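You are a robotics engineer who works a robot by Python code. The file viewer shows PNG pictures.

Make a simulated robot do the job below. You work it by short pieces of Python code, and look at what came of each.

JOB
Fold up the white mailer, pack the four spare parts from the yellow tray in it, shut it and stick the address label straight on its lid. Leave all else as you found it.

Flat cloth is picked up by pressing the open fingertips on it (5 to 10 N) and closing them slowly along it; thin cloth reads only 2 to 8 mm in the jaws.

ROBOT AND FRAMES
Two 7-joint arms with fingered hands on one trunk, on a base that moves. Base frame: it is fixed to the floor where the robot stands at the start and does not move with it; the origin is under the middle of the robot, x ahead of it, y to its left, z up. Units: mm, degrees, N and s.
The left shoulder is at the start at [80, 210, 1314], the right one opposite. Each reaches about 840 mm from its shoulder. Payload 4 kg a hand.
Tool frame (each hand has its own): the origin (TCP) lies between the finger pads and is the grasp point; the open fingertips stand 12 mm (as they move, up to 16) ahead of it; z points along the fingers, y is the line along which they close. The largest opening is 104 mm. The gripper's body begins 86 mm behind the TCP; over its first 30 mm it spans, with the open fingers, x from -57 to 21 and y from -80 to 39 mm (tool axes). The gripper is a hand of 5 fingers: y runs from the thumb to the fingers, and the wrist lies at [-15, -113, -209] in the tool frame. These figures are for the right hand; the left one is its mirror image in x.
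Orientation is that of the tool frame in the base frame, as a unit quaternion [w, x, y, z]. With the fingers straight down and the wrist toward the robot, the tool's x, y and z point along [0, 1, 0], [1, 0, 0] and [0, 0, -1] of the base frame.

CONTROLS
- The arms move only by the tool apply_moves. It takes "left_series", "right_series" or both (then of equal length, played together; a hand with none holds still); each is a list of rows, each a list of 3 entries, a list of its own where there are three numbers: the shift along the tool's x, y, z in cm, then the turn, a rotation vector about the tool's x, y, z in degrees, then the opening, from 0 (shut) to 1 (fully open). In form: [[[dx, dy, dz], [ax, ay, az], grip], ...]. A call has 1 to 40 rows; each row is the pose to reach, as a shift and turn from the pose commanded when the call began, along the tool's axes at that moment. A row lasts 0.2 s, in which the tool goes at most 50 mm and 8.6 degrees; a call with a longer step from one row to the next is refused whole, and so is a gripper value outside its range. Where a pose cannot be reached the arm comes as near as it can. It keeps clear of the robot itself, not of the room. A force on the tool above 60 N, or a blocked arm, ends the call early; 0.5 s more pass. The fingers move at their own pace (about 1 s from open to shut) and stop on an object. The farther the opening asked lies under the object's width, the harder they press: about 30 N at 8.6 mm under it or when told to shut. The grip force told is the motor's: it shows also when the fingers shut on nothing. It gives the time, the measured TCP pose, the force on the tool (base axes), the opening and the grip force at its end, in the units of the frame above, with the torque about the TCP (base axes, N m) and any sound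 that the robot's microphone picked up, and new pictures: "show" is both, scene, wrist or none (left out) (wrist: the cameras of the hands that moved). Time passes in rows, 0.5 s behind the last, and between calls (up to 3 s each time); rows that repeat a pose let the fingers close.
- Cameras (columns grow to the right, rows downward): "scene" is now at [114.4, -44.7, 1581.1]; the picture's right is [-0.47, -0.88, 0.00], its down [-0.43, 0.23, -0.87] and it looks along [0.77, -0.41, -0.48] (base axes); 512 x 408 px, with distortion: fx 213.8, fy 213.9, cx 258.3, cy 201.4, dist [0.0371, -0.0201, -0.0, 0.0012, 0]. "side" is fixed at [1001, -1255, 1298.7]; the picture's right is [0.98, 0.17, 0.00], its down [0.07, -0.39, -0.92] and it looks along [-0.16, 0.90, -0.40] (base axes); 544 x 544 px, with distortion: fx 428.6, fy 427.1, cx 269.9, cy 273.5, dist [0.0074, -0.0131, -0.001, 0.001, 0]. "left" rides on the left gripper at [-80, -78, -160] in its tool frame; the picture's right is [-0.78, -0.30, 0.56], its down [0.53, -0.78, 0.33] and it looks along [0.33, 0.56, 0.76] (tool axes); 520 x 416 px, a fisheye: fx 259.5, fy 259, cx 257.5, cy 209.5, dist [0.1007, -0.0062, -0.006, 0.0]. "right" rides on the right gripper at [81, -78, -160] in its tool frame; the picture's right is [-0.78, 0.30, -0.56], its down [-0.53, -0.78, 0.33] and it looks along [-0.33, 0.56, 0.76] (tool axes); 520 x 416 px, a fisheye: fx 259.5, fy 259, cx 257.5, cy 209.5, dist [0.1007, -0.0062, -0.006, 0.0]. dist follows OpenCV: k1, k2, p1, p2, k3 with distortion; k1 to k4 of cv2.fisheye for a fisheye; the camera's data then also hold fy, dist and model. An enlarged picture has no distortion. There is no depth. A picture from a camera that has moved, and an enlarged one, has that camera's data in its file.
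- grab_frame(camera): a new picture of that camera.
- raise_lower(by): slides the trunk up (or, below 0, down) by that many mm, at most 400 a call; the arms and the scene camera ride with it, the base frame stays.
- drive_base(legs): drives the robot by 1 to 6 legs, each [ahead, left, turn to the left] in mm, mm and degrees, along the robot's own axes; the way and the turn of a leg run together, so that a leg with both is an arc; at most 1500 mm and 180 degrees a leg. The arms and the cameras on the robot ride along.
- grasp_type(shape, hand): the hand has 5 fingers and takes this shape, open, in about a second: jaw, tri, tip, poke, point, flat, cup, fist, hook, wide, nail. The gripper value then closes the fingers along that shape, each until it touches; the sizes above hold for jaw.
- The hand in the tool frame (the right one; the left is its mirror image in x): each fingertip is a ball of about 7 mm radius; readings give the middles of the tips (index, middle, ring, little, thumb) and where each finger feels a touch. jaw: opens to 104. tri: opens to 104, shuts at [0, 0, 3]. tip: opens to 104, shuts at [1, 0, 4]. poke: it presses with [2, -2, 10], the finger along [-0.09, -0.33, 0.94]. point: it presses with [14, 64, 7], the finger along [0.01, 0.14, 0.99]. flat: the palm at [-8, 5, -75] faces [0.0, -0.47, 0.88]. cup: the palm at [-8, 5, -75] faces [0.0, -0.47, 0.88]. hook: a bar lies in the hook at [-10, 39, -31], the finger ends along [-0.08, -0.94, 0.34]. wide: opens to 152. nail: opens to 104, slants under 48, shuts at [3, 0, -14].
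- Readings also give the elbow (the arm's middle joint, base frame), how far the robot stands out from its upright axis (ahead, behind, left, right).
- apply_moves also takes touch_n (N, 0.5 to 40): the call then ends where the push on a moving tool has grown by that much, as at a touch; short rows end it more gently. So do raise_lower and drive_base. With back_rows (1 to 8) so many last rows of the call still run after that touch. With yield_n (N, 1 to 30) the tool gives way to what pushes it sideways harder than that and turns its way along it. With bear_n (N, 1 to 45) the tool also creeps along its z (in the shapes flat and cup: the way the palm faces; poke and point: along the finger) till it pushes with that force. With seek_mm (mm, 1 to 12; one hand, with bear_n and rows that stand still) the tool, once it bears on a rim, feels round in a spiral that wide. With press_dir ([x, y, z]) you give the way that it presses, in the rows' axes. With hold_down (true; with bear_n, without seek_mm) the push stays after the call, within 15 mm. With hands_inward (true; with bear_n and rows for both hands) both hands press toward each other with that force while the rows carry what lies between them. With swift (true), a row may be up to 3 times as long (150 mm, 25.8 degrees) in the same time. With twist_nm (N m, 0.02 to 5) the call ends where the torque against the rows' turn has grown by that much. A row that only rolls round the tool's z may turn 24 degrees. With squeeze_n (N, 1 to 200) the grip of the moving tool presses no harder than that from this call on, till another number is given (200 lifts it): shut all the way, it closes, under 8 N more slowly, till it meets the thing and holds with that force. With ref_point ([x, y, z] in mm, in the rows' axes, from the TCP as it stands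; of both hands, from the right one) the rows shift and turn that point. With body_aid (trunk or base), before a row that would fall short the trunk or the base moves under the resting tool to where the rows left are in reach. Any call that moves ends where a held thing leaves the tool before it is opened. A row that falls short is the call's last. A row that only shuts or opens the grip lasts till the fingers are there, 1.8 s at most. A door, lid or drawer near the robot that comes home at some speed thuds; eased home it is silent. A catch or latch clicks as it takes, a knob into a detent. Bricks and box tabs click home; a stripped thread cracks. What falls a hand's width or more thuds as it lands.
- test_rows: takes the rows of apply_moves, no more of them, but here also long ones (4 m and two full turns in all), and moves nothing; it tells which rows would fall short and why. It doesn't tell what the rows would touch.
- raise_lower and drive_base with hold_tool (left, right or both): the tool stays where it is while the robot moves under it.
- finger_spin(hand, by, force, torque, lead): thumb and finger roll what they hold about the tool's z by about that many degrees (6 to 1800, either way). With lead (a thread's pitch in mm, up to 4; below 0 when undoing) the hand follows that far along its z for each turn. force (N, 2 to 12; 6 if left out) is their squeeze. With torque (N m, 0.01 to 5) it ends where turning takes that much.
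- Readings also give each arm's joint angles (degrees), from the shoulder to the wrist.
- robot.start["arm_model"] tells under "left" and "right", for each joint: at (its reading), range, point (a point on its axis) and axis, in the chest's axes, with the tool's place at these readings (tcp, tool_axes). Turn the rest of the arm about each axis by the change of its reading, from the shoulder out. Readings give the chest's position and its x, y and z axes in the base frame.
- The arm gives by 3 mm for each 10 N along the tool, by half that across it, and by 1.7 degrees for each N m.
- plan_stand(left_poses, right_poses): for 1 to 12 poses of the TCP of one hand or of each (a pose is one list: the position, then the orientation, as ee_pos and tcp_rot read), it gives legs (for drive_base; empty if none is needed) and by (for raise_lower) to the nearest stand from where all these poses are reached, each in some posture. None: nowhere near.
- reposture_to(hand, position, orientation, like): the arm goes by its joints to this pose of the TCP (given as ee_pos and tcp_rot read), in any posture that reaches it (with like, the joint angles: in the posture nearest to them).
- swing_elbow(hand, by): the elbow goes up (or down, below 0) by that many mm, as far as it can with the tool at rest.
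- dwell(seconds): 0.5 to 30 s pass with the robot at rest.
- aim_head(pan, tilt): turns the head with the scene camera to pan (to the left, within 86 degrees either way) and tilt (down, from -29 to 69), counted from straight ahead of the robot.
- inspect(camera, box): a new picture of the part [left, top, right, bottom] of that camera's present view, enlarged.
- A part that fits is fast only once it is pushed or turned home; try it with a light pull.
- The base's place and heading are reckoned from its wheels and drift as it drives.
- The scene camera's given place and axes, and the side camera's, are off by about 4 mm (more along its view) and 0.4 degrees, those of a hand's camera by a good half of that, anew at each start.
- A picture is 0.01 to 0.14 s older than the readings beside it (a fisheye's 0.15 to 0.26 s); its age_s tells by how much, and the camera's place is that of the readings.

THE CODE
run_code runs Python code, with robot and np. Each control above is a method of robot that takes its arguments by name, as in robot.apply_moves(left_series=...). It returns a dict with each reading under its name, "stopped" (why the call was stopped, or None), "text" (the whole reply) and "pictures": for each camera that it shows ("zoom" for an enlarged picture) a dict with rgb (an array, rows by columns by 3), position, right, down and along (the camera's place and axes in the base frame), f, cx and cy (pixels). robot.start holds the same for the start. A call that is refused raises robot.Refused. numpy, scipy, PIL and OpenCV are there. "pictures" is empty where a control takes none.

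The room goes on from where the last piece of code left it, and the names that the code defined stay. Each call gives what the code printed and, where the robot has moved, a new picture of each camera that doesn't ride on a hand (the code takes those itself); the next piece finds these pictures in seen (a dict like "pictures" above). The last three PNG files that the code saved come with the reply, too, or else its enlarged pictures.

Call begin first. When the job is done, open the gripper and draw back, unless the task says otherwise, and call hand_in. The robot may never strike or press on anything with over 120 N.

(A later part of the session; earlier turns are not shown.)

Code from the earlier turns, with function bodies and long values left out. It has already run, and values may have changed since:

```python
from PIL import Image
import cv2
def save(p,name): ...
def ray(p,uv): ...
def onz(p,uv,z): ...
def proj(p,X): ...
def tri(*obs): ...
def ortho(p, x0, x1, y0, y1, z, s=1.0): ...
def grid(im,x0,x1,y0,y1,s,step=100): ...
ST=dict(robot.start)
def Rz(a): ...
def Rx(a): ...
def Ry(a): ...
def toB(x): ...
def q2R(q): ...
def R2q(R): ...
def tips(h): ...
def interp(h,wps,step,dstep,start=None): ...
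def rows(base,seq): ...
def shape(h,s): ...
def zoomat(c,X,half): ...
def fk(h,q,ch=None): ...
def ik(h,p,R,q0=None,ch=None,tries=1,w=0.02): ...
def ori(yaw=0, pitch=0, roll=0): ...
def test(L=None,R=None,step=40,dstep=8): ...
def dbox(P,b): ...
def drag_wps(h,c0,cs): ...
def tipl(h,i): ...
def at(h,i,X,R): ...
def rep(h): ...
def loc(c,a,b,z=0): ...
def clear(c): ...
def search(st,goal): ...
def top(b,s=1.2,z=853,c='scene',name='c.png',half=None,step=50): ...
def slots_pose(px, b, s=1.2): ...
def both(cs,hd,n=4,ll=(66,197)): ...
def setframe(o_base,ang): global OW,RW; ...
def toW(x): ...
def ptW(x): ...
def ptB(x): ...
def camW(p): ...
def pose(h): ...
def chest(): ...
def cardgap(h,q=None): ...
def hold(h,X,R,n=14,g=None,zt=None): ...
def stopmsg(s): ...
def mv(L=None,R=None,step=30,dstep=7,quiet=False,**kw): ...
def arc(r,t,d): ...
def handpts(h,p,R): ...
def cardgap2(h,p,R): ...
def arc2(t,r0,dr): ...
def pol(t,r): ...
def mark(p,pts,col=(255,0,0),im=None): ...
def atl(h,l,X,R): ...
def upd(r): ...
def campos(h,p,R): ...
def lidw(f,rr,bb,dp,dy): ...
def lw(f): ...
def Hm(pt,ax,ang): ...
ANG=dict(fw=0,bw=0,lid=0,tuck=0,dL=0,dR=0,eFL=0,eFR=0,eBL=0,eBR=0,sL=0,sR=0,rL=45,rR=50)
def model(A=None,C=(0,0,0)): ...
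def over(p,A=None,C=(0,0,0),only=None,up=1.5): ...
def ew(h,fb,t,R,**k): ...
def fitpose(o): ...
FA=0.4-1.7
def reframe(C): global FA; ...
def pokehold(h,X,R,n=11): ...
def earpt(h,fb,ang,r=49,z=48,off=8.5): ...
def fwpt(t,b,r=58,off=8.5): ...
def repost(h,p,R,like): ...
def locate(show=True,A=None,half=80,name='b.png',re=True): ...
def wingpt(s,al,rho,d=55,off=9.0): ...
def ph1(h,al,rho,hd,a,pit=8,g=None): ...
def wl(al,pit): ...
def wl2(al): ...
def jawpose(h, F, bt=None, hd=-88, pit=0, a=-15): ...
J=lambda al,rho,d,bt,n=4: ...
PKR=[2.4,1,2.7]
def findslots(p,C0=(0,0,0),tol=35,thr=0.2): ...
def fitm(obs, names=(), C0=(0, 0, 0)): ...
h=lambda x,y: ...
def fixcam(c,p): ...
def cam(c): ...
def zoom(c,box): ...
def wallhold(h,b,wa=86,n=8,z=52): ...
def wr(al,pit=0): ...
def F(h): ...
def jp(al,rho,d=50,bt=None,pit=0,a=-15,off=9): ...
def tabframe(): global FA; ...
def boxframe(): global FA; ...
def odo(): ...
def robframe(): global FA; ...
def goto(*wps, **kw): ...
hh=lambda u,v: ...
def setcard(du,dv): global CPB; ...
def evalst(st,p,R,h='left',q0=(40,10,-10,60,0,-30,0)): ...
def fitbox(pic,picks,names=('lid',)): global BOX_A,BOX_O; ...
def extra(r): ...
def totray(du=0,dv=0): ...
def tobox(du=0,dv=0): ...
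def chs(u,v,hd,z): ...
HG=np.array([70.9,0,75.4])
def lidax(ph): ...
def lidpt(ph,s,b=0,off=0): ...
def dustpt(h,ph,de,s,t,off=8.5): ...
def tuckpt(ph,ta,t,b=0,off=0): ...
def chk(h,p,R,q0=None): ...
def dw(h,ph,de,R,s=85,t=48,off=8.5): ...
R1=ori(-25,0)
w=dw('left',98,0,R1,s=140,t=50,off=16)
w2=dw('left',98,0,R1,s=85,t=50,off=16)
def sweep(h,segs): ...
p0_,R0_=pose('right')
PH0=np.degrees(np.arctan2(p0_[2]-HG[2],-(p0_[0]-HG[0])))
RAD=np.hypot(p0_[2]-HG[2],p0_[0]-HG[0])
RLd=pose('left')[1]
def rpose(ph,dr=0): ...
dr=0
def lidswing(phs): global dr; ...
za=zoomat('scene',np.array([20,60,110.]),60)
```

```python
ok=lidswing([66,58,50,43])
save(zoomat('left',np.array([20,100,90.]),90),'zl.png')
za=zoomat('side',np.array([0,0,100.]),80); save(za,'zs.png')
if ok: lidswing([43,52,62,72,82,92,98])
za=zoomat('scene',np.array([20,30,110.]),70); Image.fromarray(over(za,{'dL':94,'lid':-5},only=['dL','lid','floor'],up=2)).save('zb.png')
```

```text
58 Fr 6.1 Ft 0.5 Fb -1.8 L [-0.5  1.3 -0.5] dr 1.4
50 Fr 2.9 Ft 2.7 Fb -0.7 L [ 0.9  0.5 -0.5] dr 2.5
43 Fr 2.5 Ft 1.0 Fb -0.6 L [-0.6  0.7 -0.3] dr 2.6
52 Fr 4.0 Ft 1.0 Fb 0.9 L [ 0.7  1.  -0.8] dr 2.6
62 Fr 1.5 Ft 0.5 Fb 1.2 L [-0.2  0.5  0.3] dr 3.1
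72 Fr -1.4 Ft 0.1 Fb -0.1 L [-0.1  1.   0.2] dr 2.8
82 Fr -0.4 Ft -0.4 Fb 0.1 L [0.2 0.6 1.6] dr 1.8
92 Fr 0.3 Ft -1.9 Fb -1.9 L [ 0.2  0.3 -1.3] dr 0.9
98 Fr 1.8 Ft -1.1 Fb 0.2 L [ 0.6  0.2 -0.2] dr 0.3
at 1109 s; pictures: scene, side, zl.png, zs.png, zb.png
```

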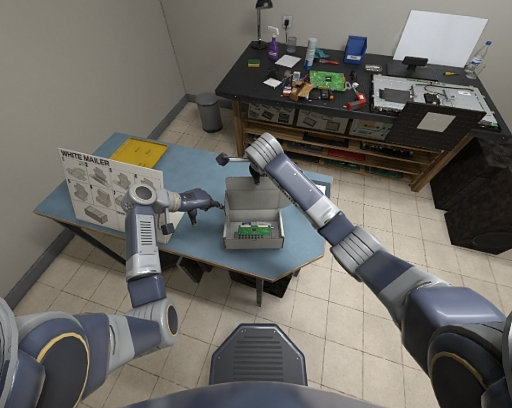

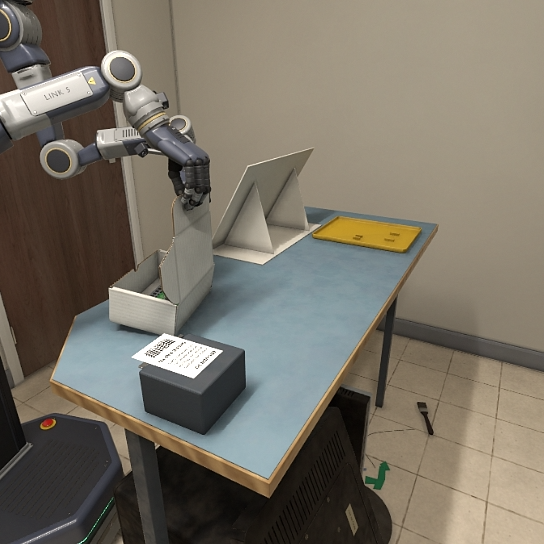

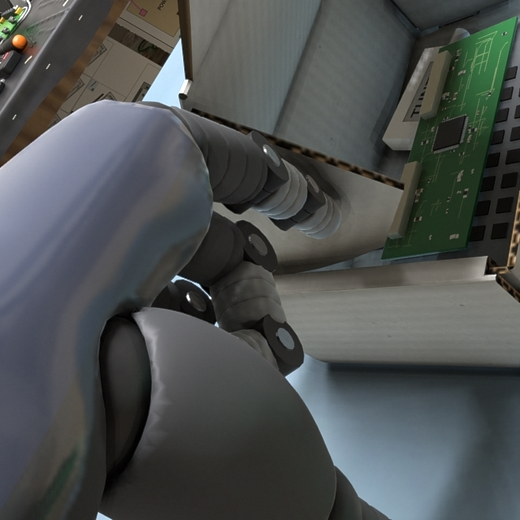

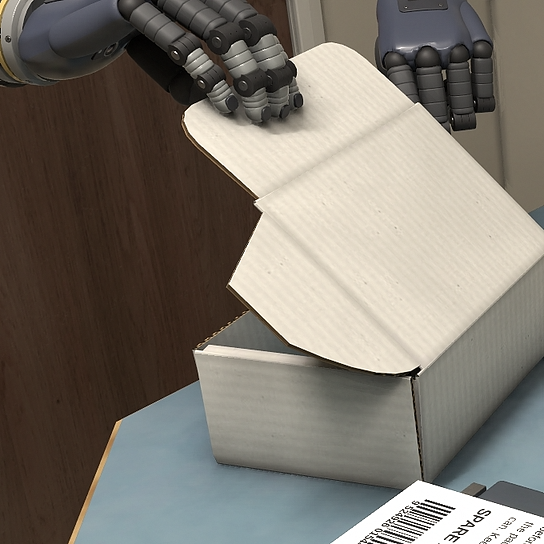

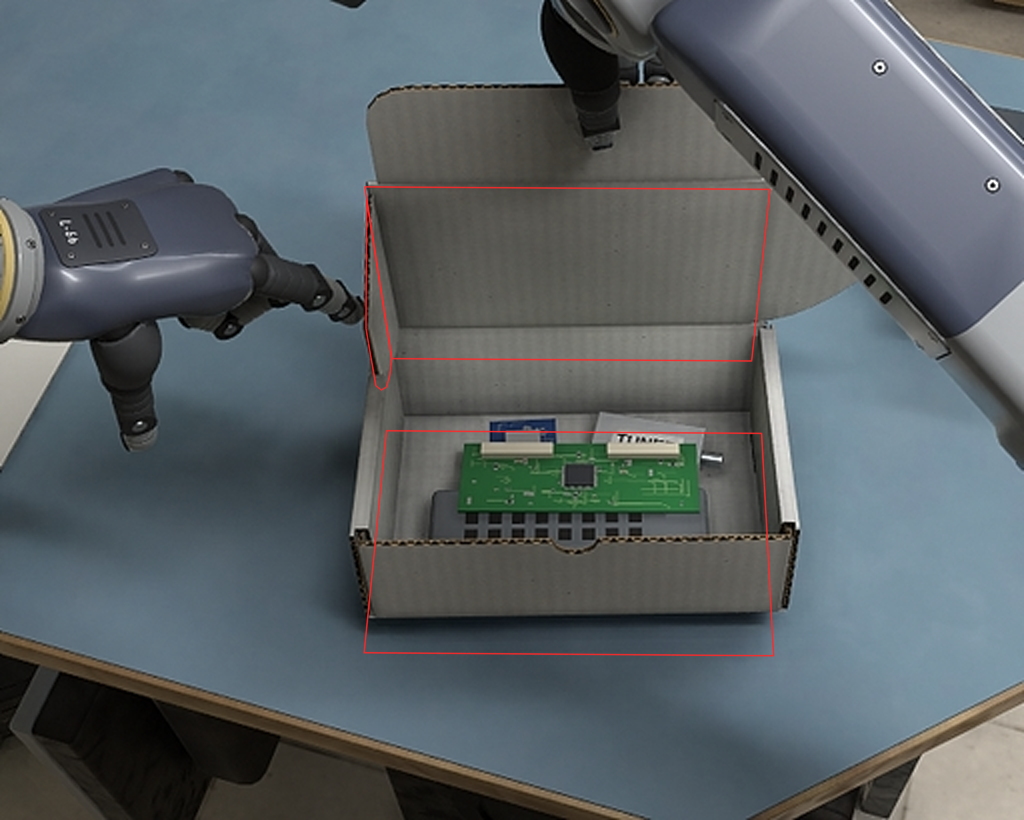

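```python
lidswing([98,92,86])
za=zoomat('scene',np.array([20,30,110.]),70); Image.fromarray(over(za,{'dL':94,'lid':8},only=['dL','lid','floor','fw'],up=2)).save('zb.png')
save(zoomat('side',np.array([20,0,120.]),90),'zs.png'); print(rep('right'))
```

```text
92 Fr 1.2 Ft -0.6 Fb -1.3 L [-0.8  0.9  0.4] dr 0.1
86 Fr 2.4 Ft -0.7 Fb -1.5 L [-0.3  0.3 -0.1] dr -0.3
R p=[ 59.  -14.6 248.2] F=[-0.9 -1.5  2.3] op=4.1 idx=[ 65.6  -6.7 246.6] th=[ 53.5 -14.  245.7] q=[3, 34, -50, 89, -7, -79, 46]
at 1112 s; pictures: scene, side, zb.png, zs.png
```

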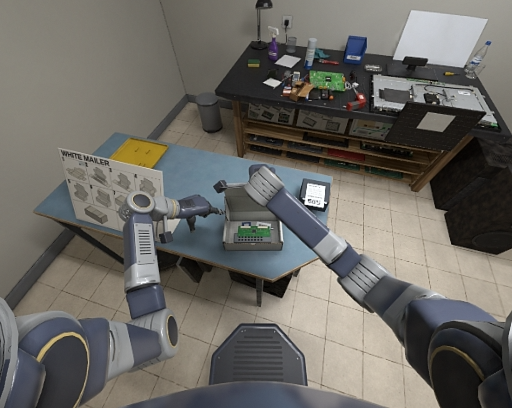

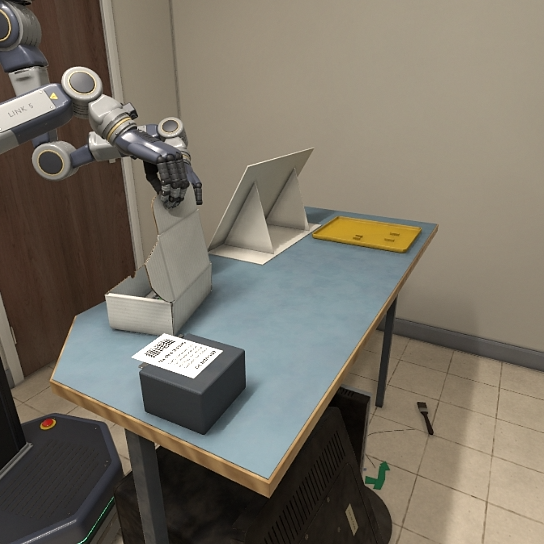

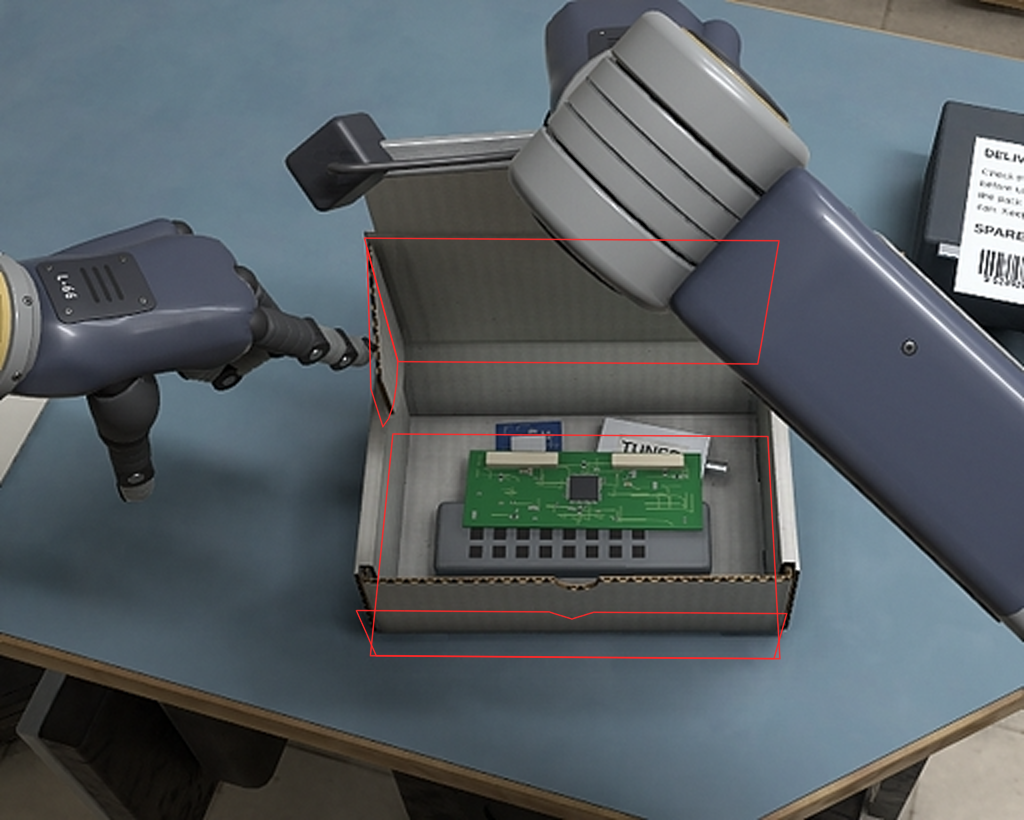

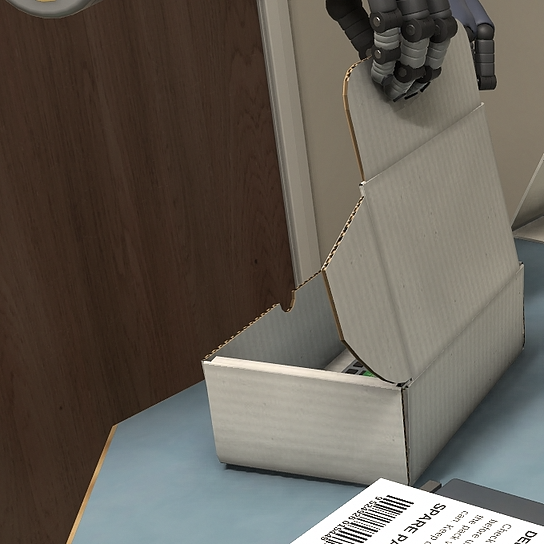

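```python
p,Rm=pose('right')
mv(R=[(p+[-12,0,-1.0],Ry(-4)@Rm,None)],step=4,quiet=True)
p,Rm=pose('left')
mv(L=[(p+[0,20,3],Rm,None),(p+[-25,50,15],Rm,None),(np.array([-90,200,200.]),ori(-25,8),None)],step=15,quiet=True)
save(zoomat('scene',np.array([20,30,110.]),70),'za.png')
p,Rm=pose('right')
mv(R=[(p+Rm@[0,-4,-1],Rm,0.45,4),(p+Rm@[0,-12,-60],Rm,0.45)],step=12,quiet=True)
mv(R=[(np.array([-40,-200,270.]),ori(20,8),0.45)],step=25)
za=zoomat('scene',np.array([20,0,110.]),70); Image.fromarray(over(za,{'dL':60,'lid':15},C=(16,0,0),only=['floor'],up=2)).save('zb.png')
save(zoomat('side',np.array([20,0,120.]),90),'zs.png')
```

```text
R p=[ -39.2 -200.3  271.8] F=[-1.1 -0.6 -0.7] op=46.0 idx=[ -13.1 -184.1  272.2] th=[ -66.6 -210.4  264.4] q=[45, 5, -40, 121, 21, -82, -19] err=2.0/0.6
at 1120 s; pictures: scene, side, za.png, zb.png, zs.png
```

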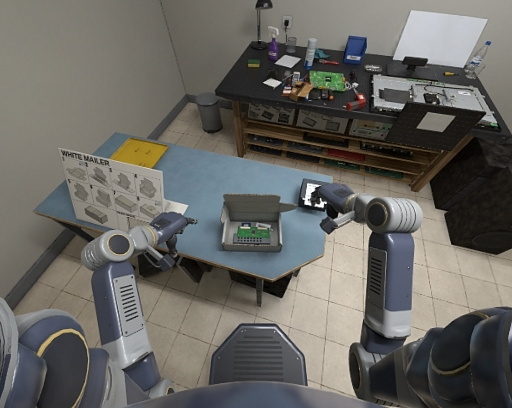

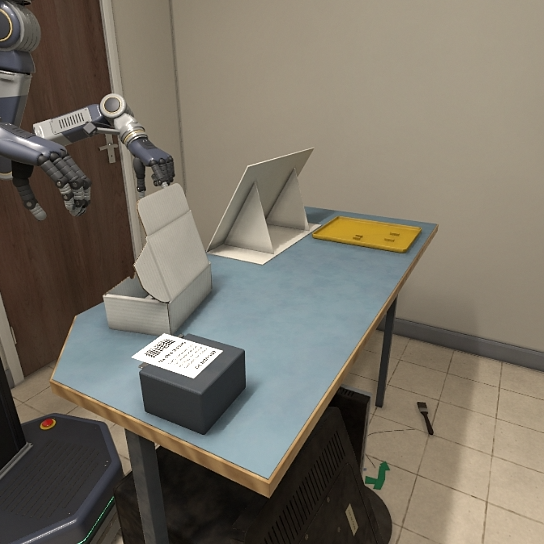

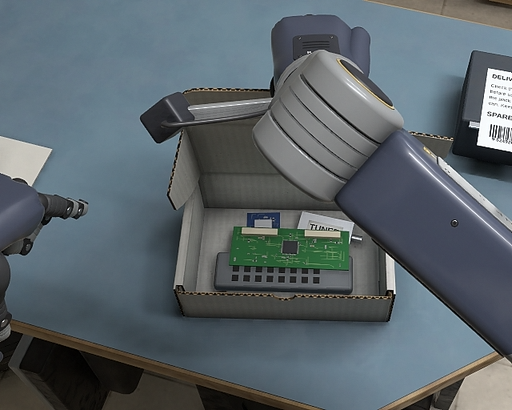

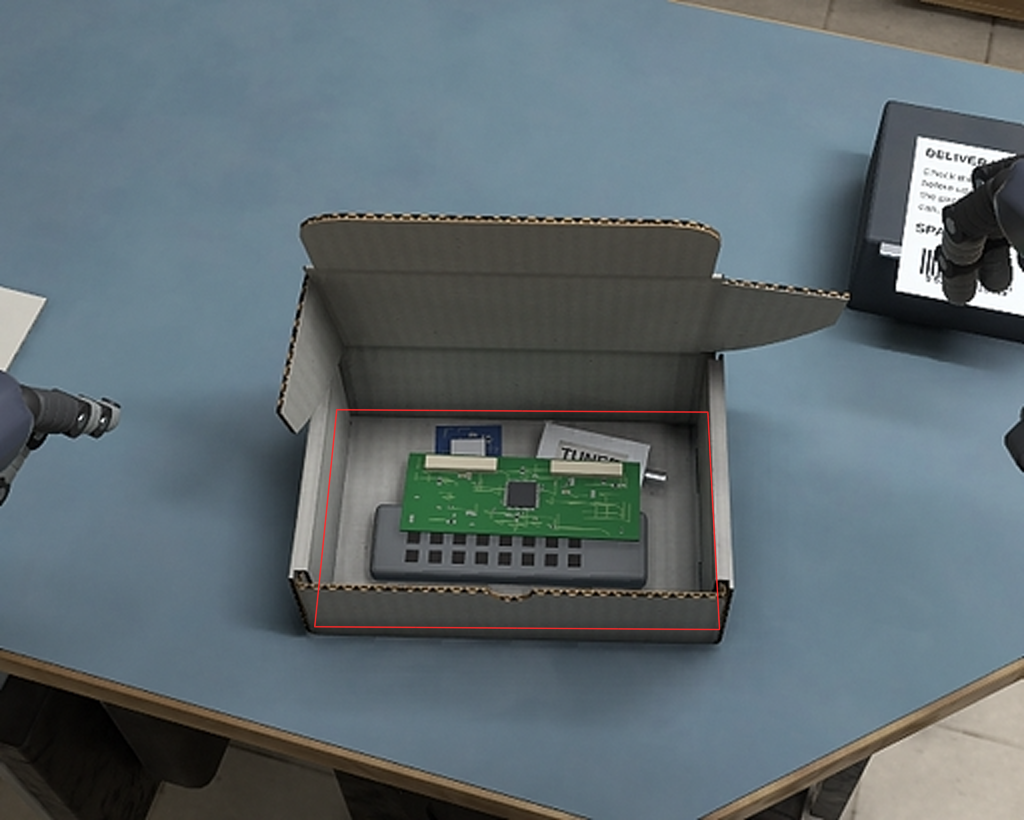

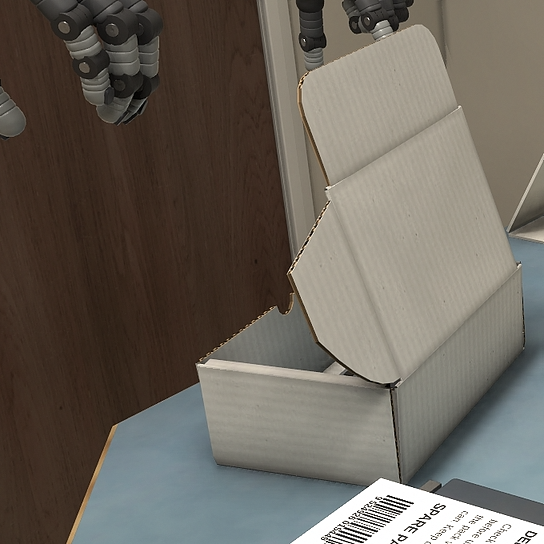

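```python
ANG.update(dL=65,lid=22)
fitbox(za,dict(dl=(279,409),dr=(850,295),ll=(305,267),lr=(722,276),fr=(721,641),fl=(310,632),notch=(511,598),bl=(349,417)),names=('lid','dL'))
za=zoomat('scene',np.array([0,0,110.]),62); Image.fromarray(over(za,{},up=2)).save('zb.png')
save(zoomat('left',np.array([40,100,90.]),80),'zl.png')
```

```text
C [11.7 -0.2 -0.8] {'lid': np.float64(19.8), 'dL': np.float64(78.2)} res 3.6
at 1120 s; pictures: zb.png, zl.png
```

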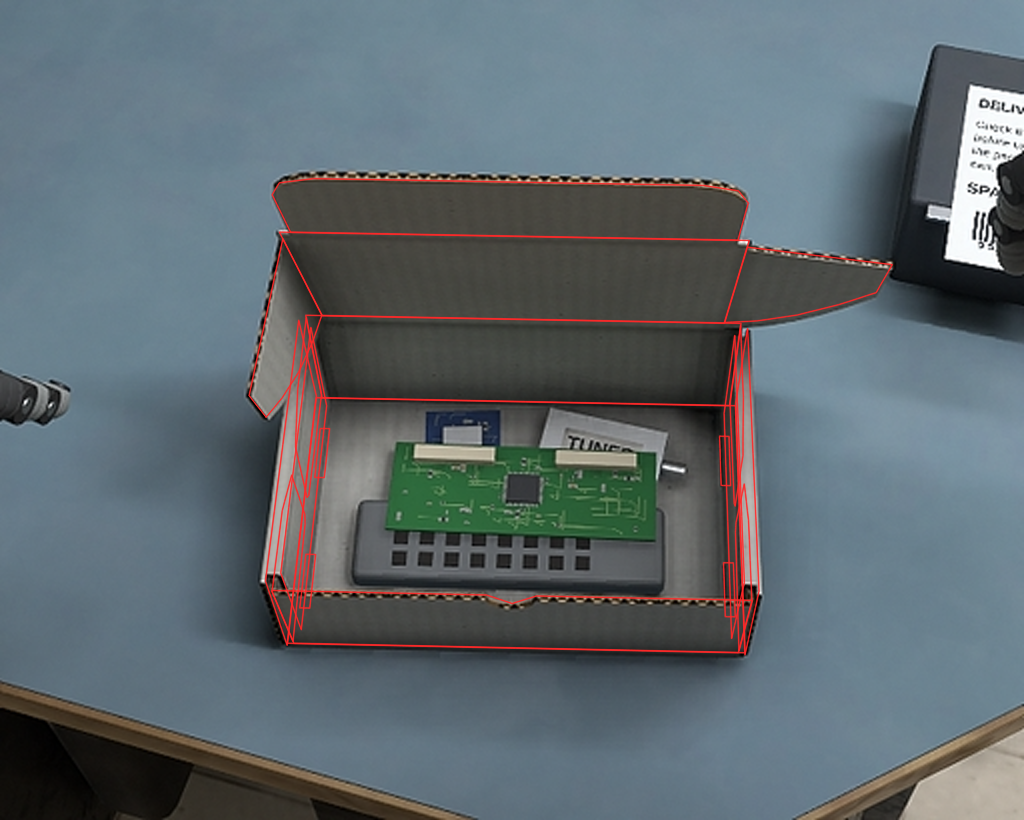

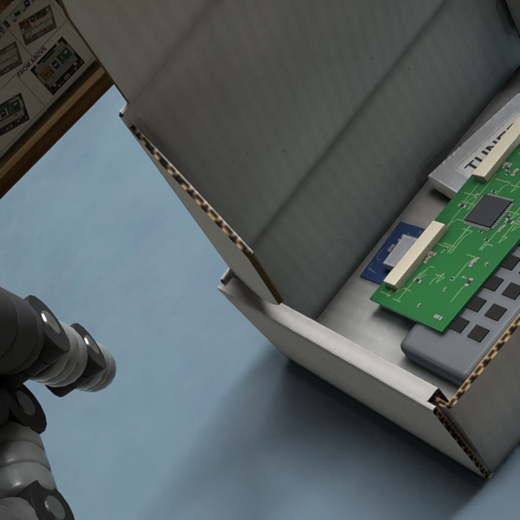

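```python
mv(R=[(np.array([-40,-230,240.]),ori(25,0),None)],quiet=True)
shape('left','jaw'); shape('right','tip')
Rh=ori(-3,17); Xh=tuckpt(73.2,0,49,12); es,en=lidax(73.2)
mv(L=[(np.array([-70,130,300.]),ori(-12,12),0.4),(Xh+es*50,Rh,0.4)],step=30,quiet=True)
r=mv(L=[(Xh,Rh,0.4)],step=8,touch_n=2.5)
if not r['stopped']:
    mv(L=[(Xh,Rh,0.12,4),(Xh,Rh,0,2),(Xh,Rh,0,2)],squeeze_n=20,quiet=True)
    mv(L=[(Xh+[5,0,1.5],ori(-3,15.5),0)],step=2,quiet=True)
    mv(L=[(None,None,0,6)],bear_n=2,hold_down=True)
mv(R=[(None,None,1.0,2)],quiet=True)
R1=ori(25,0)
w=dw('right',75,0,R1,s=140,t=50,off=18); w2=dw('right',75,0,R1,s=85,t=50,off=16)
mv(R=[w],step=20,quiet=True)
r=mv(R=[w2],step=8,touch_n=2)
za=zoomat('scene',np.array([10,-40,130.]),70); Image.fromarray(over(za,{'lid':18},only=['d','lid','floor'],up=2)).save('zb.png')
save(zoomat('side',np.array([20,0,120.]),90),'zs.png')
```

```text
L p=[ 18.8  11.4 245.8] F=[0.2 0.6 0.1] op=40.8 idx=[ 46.5   4.4 250.6] th=[ -7.3  12.6 234.5] q=[-13, 11, -19, 103, -21, -65, 29] err=1.2/0.2
  ex {'lT': 'IMRT'}
L p=[ 24.1  10.6 248.9] F=[-0.2  1.   2.2] op=4.2 idx=[ 30.1   5.3 248.9] th=[ 18.4  11.5 246.4] q=[-13, 14, -18, 101, -19, -68, 28] err=1.0/0.2
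  ex {'lT': 'IMRT'}
R p=[  12.5 -173.2  163.3] F=[0.4 0.6 0.8] op=96.3 idx=[  65.4 -147.6  161.5] th=[ -41.9 -198.5  161.5] q=[37, 15, -45, 94, 20, -68, -15] err=1.0/0.3
at 1140 s; pictures: scene, side, zb.png, zs.png
```

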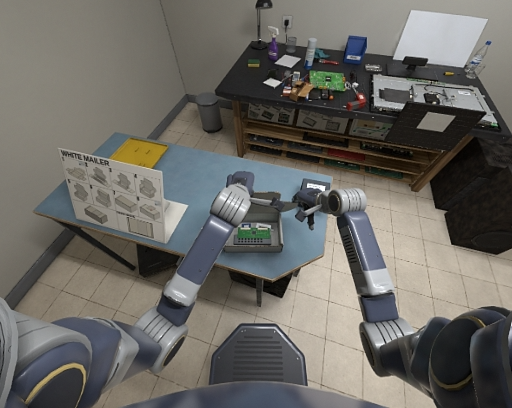

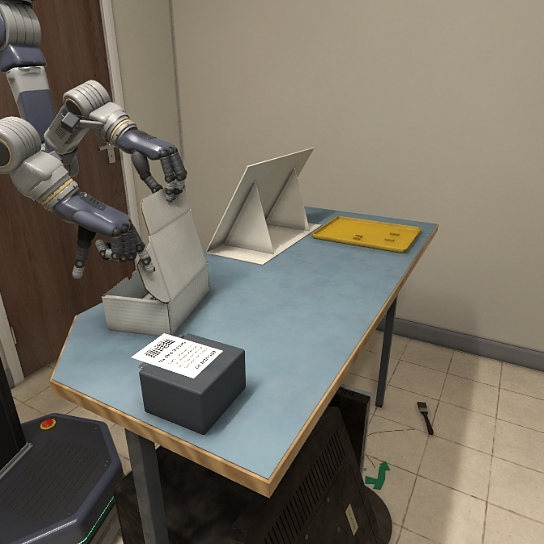

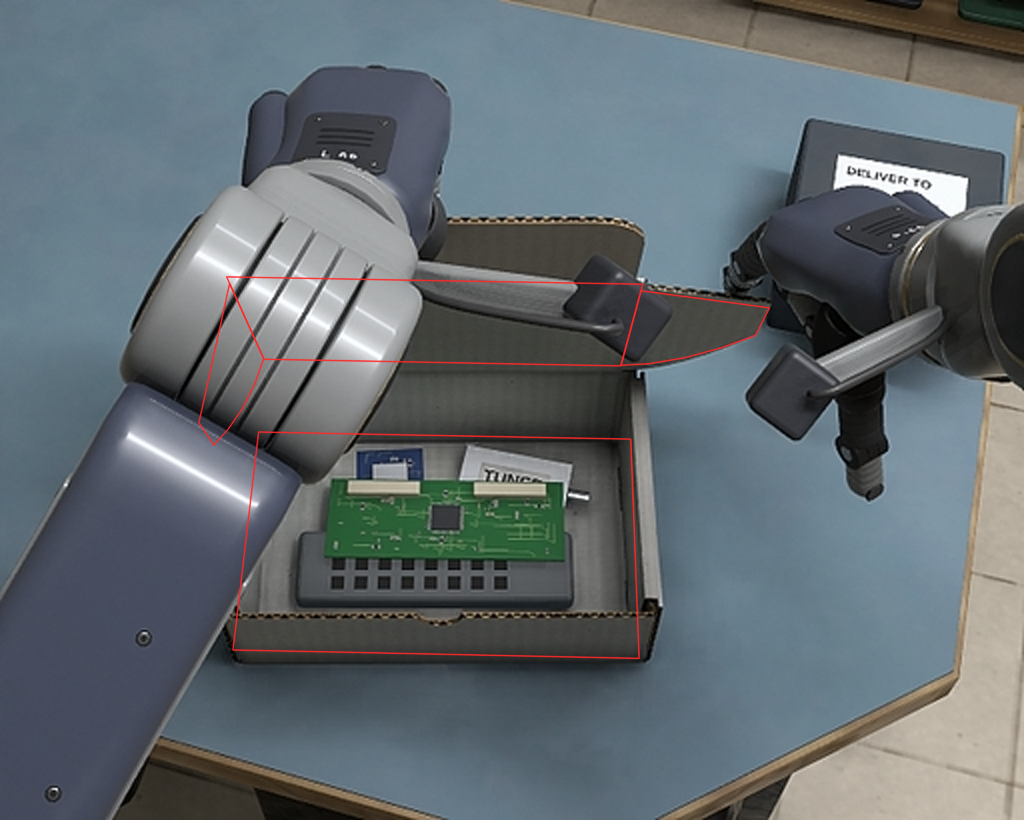

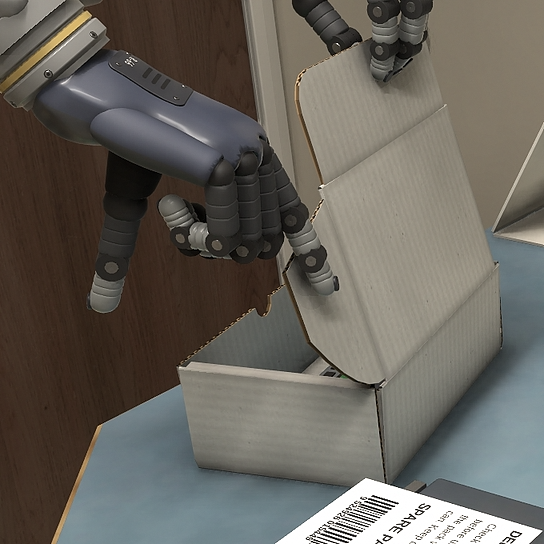

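```python
reframe((-3,-3.5,0))
def sweep(h,segs,ph):
    sg=-1 if h=='left' else 1; k='L' if h=='left' else 'R'
    for a0,a1 in segs:
        ws=[dw(h,ph,d,ori(sg*(25+max(d,0)*0.36),max(d,0)*0.12)) for d in np.linspace(a0,a1,6)[1:]]
        r=mv(**{k:ws}); o='right' if h=='left' else 'left'; print('   other',ST[o+'_contact_force'])
        if r['stopped'] or F(h)>6: break
sweep('right',((-8,25),(25,50),(50,72),(72,95)),75)
za=zoomat('scene',np.array([10,-40,110.]),62); Image.fromarray(over(za,{'lid':18,'dR':95},only=['dR','lid','floor'],up=2)).save('zb.png')
save(zoomat('side',np.array([20,0,120.]),90),'zs.png')
save(zoomat('left',np.array([30,0,90.]),170),'zl.png')
```

```text
ex {'lT': 'IMRLT', 'rT': 'I'}
R p=[ -11.1 -179.7  154.9] F=[ 0.5 -1.   0.5] op=99.4 idx=[  35.1 -148.5  154.4] th=[ -59.8 -212.7  148.8] q=[44, 8, -43, 96, 28, -68, -35] err=2.5/0.3
   other [-1.1, 0.5, 0.8]
  ex {'lT': 'IMRLT', 'rT': 'I'}
R p=[ -22.  -172.1  145.8] F=[ 3.3 -0.4  0.2] op=95.4 idx=[  20.3 -133.3  150. ] th=[ -66.  -213.3  137.9] q=[46, 7, -42, 94, 36, -70, -49] err=1.7/0.5
   other [-1.7, 2.1, 1.9]
  ex {'lT': 'IMRLT', 'rT': 'I'}
R p=[ -28.8 -167.7  140.6] F=[ 2.4 -4.   2.4] op=96.8 idx=[   2.7 -130.8  142.9] th=[ -66.5 -214.1  129.7] q=[48, 6, -41, 92, 43, -72, -60] err=3.2/0.5
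   other [-0.3, 1.5, 1.4]
  ex {'lT': 'IMRLT', 'rT': 'I'}
R p=[ -25.  -141.6  138.7] F=[-0.1 -2.   0.4] op=90.8 idx=[ -1.  -98.9 144.5] th=[ -54.5 -193.   125.4] q=[45, 11, -42, 88, 50, -72, -66] err=2.6/0.7
   other [0.1, 2.2, 1.7]
at 1150 s; pictures: scene, side, zb.png, zs.png, zl.png
```

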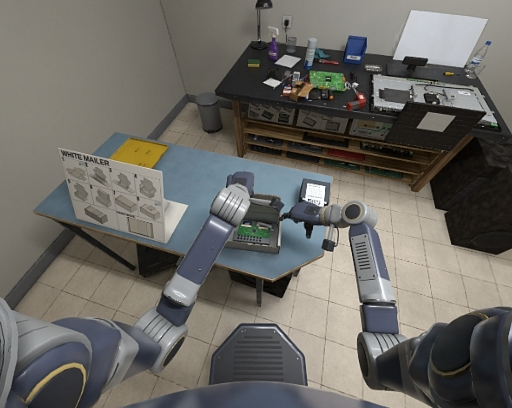

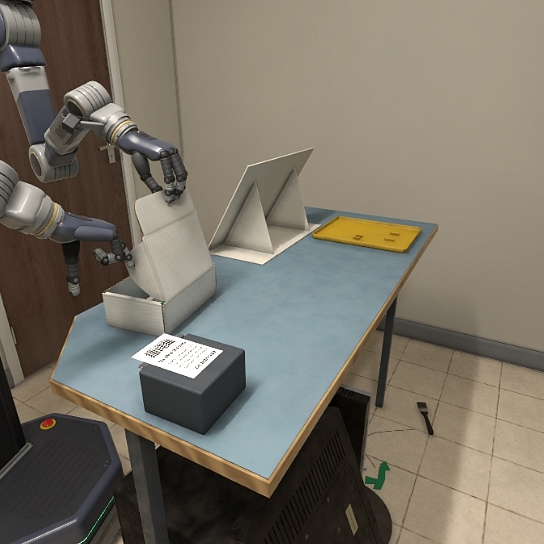

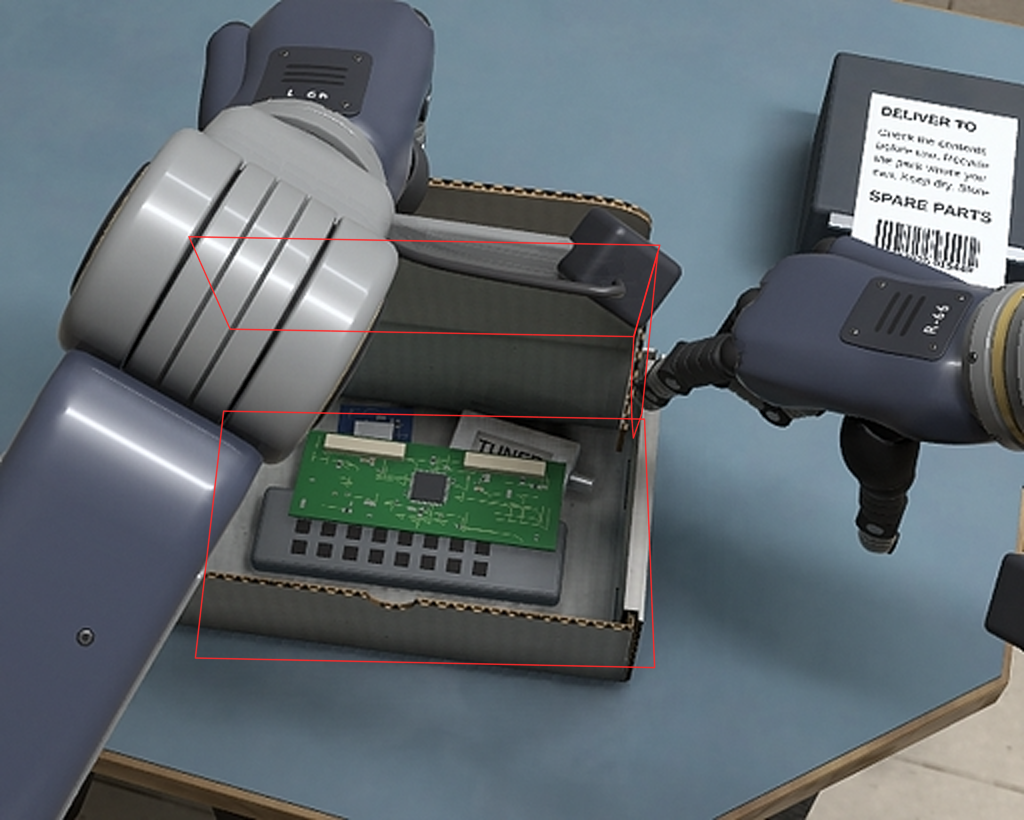

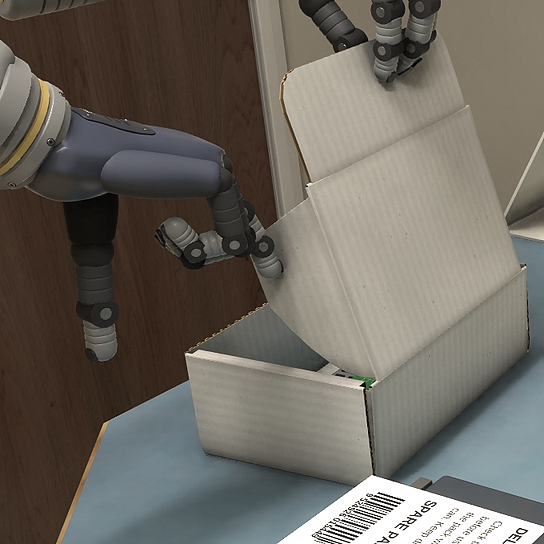

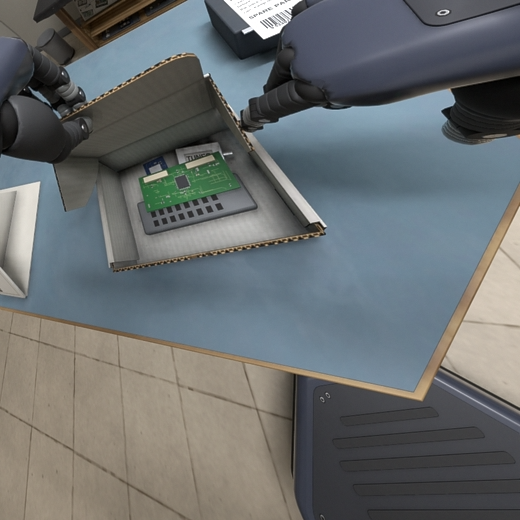

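```python
p,Rm=pose('right')
mv(R=[(p+[-2,-22,3],Rm,None),(p+[-40,-80,15],Rm,None)],step=10,quiet=True)
print(rep('left'))
za=zoomat('scene',np.array([0,-30,90.]),62); zl_=zoomat('left',np.array([0,0,90.]),120); zr_=zoomat('right',np.array([0,-60,90.]),130)
for nm,z_ in(('za.png',za),('zl.png',zl_),('zr.png',zr_)): Image.fromarray(cv2.resize(np.ascontiguousarray(z_['rgb']),None,fx=2,fy=2,interpolation=cv2.INTER_CUBIC)).save(nm)
```

```text
L p=[ 28.6  13.5 246.5] F=[-1.8  1.   2.7] op=3.8 idx=[ 34.2   7.1 245.9] th=[ 22.2  12.2 242.6] q=[-13, 14, -18, 101, -19, -67, 28]
at 1155 s; pictures: scene, side, za.png, zl.png, zr.png
```

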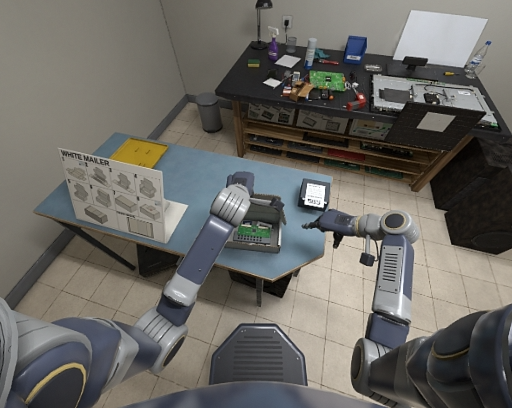

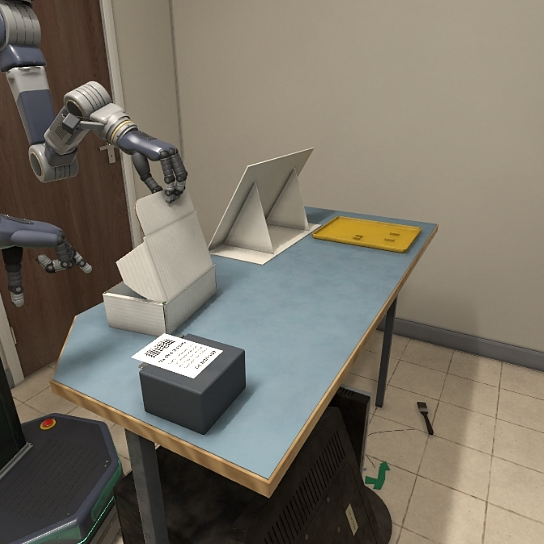

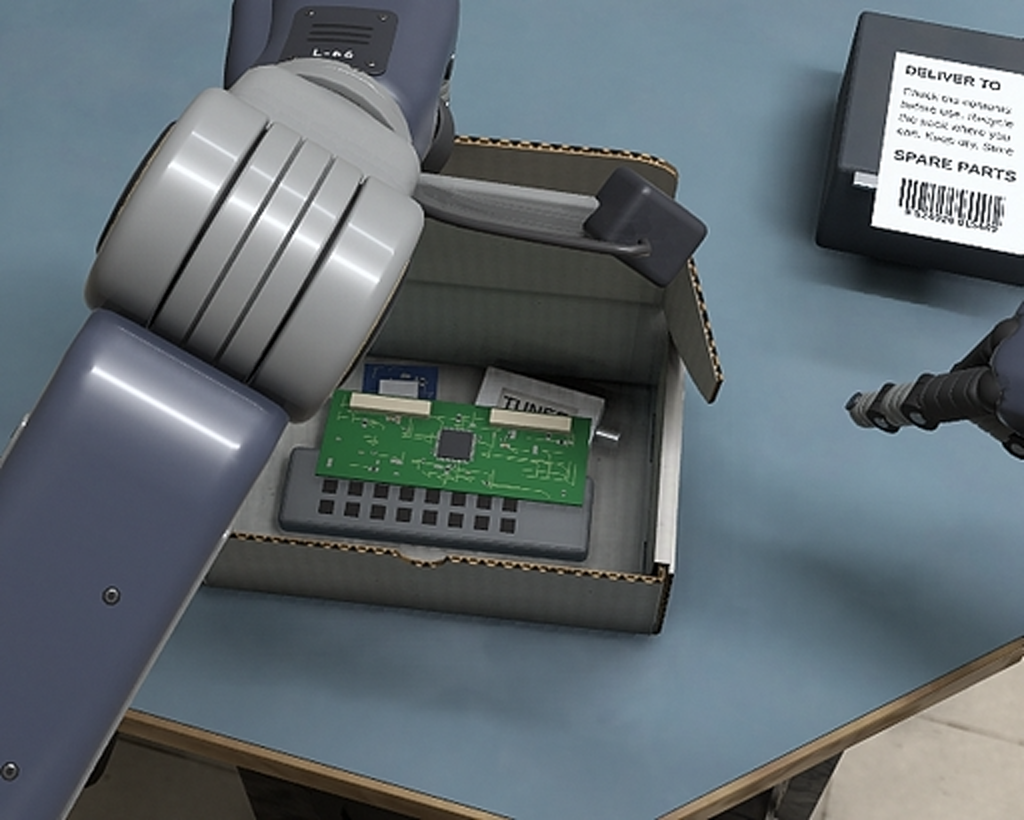

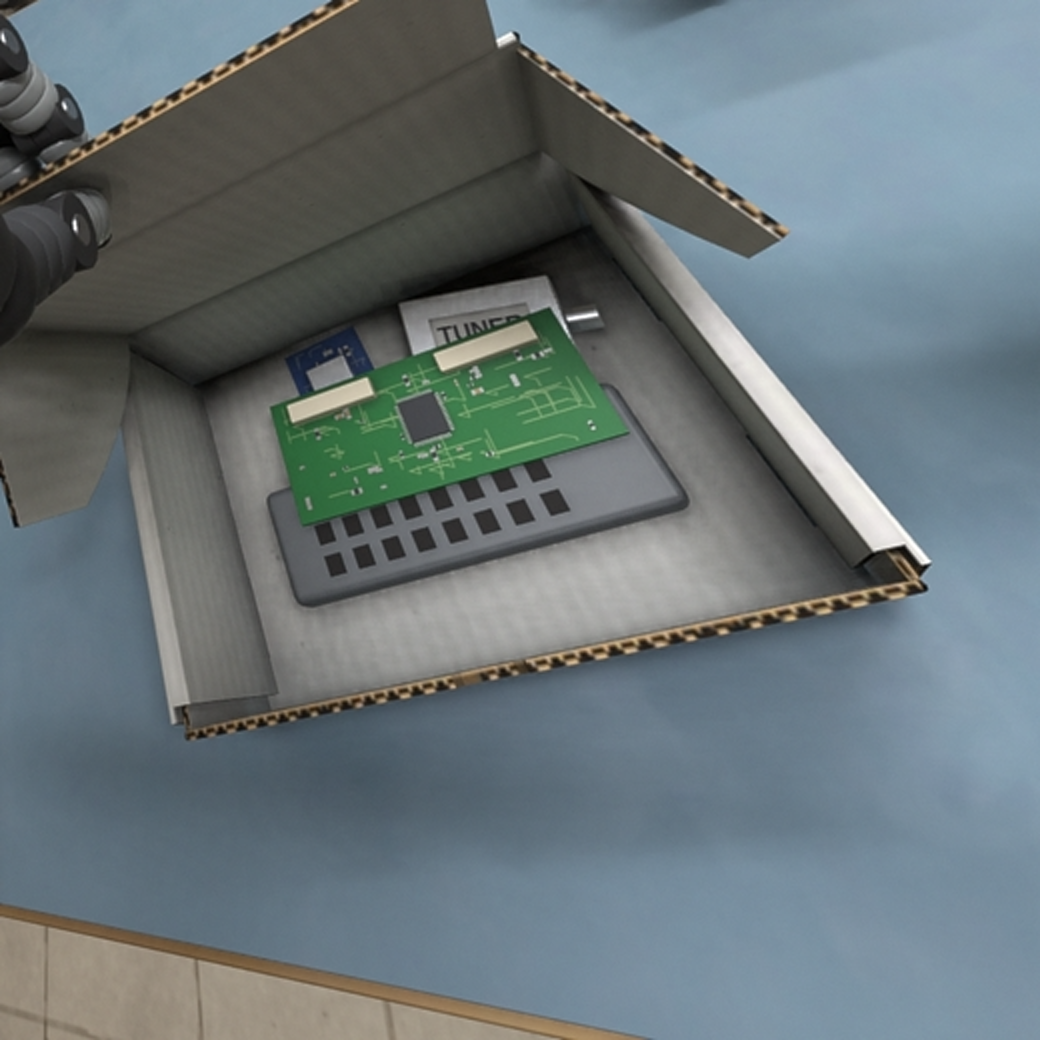

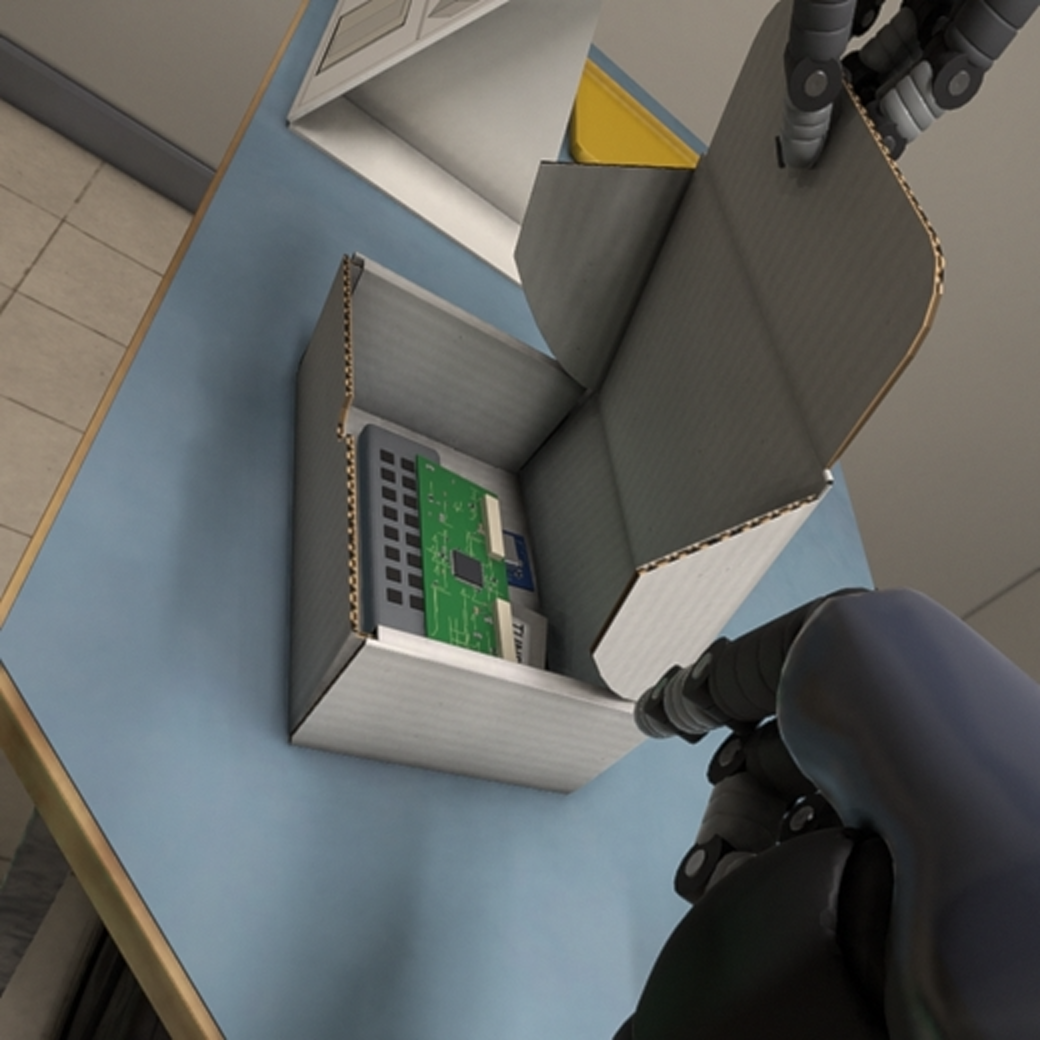

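```python
ANG.update(dL=62,dR=62,lid=18)
obs=[(zl_,hh(925,588),('fw',1)),(zl_,hh(187,738),('fw',5)),(zl_,hh(787,233),('dR',5)),(zl_,hh(15,526),('dL',5)),(zl_,hh(515,36),('lid',1)),
     (zr_,hh(358,634),('fw',1)),(zr_,hh(347,256),('fw',5)),(zr_,hh(291,741),(-68.5,-110,0.)),(zr_,hh(568,792),(68,-110,0.)),(zr_,hh(637,571),('dR',5)),(zr_,hh(541,162),('dL',5)),(zr_,hh(829,476),('lid',1)),(zr_,hh(703,155),('lid',2)),
     (za,hh(657,632),(-68.5,-108,0.)),(za,hh(425,561),('fw',3)),(za,hh(721,380),('dR',5))]
C,A=fitm(obs,('lid','dL','dR','fw','bw'))
Image.fromarray(over(zr_,A,C,up=2)).save('zr.png')
reframe(C); ANG.update(A); BOX_O=ptB([0,0,0]).copy(); BOX_A=FA
M_=model(); HG=np.array([M_['lid'][0][0],0,M_['lid'][0][2]]); print(HG, 180-ANG['bw']-ANG['lid'], rep('left'))
shape('right','poke')
RPr=ori(65,40)
chk('right',*atl('right',PKR,np.array([-50,-106,84.]),RPr)[:2])
q=None
for ta,pit in((0,17),(30,50),(60,68),(90,80)): q=chk('left',tuckpt(75,ta,47,12),ori(0,pit),q)
```

```text
C [ 7.4  0.9 -5.3] {'lid': np.float64(23.8), 'dL': np.float64(74.4), 'dR': np.float64(69.2), 'fw': np.float64(82.5), 'bw': np.float64(85.5)} res 6.8
[72.8  0.  75.3] 70.73436730516207 L p=[ 20.   14.5 246.5] F=[-1.9  0.9  2.7] op=3.8 idx=[ 26.2   8.8 245.9] th=[ 13.7  12.7 242.6] q=[-13, 14, -18, 101, -19, -67, 28]
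right [ -49. -109.   85.] e 0.0 q [52, 1, -38, 66, 85, -69, -110] mar 46 card [737, 654, 462] 437.0 elb [-410. -277.  273.]
left [ 27.  12. 246.] e 0.0 q [-12, 14, -18, 100, -18, -64, 26] mar 47 card [440, 386, 307] 248.0 elb [-385.  141.  277.]
left [  6.  12. 234.] e 0.1 q [-22, -8, -11, 95, -91, -26, 91] mar 52 card [524, 397, 315] 256.0 elb [-497.  160.  278.]
left [ -6.  12. 213.] e 0.0 q [-33, -7, -3, 76, -140, -47, 141] mar 24 card [518, 380, 318] 261.0 elb [-492.  167.  278.]
left [ -6.  12. 189.] e 0.0 q [-32, 0, -3, 54, -153, -68, 155] mar 11 card [492, 358, 317] 261.0 elb [-456.  149.  272.]
at 1159 s; pictures: scene, side, zr.png
```

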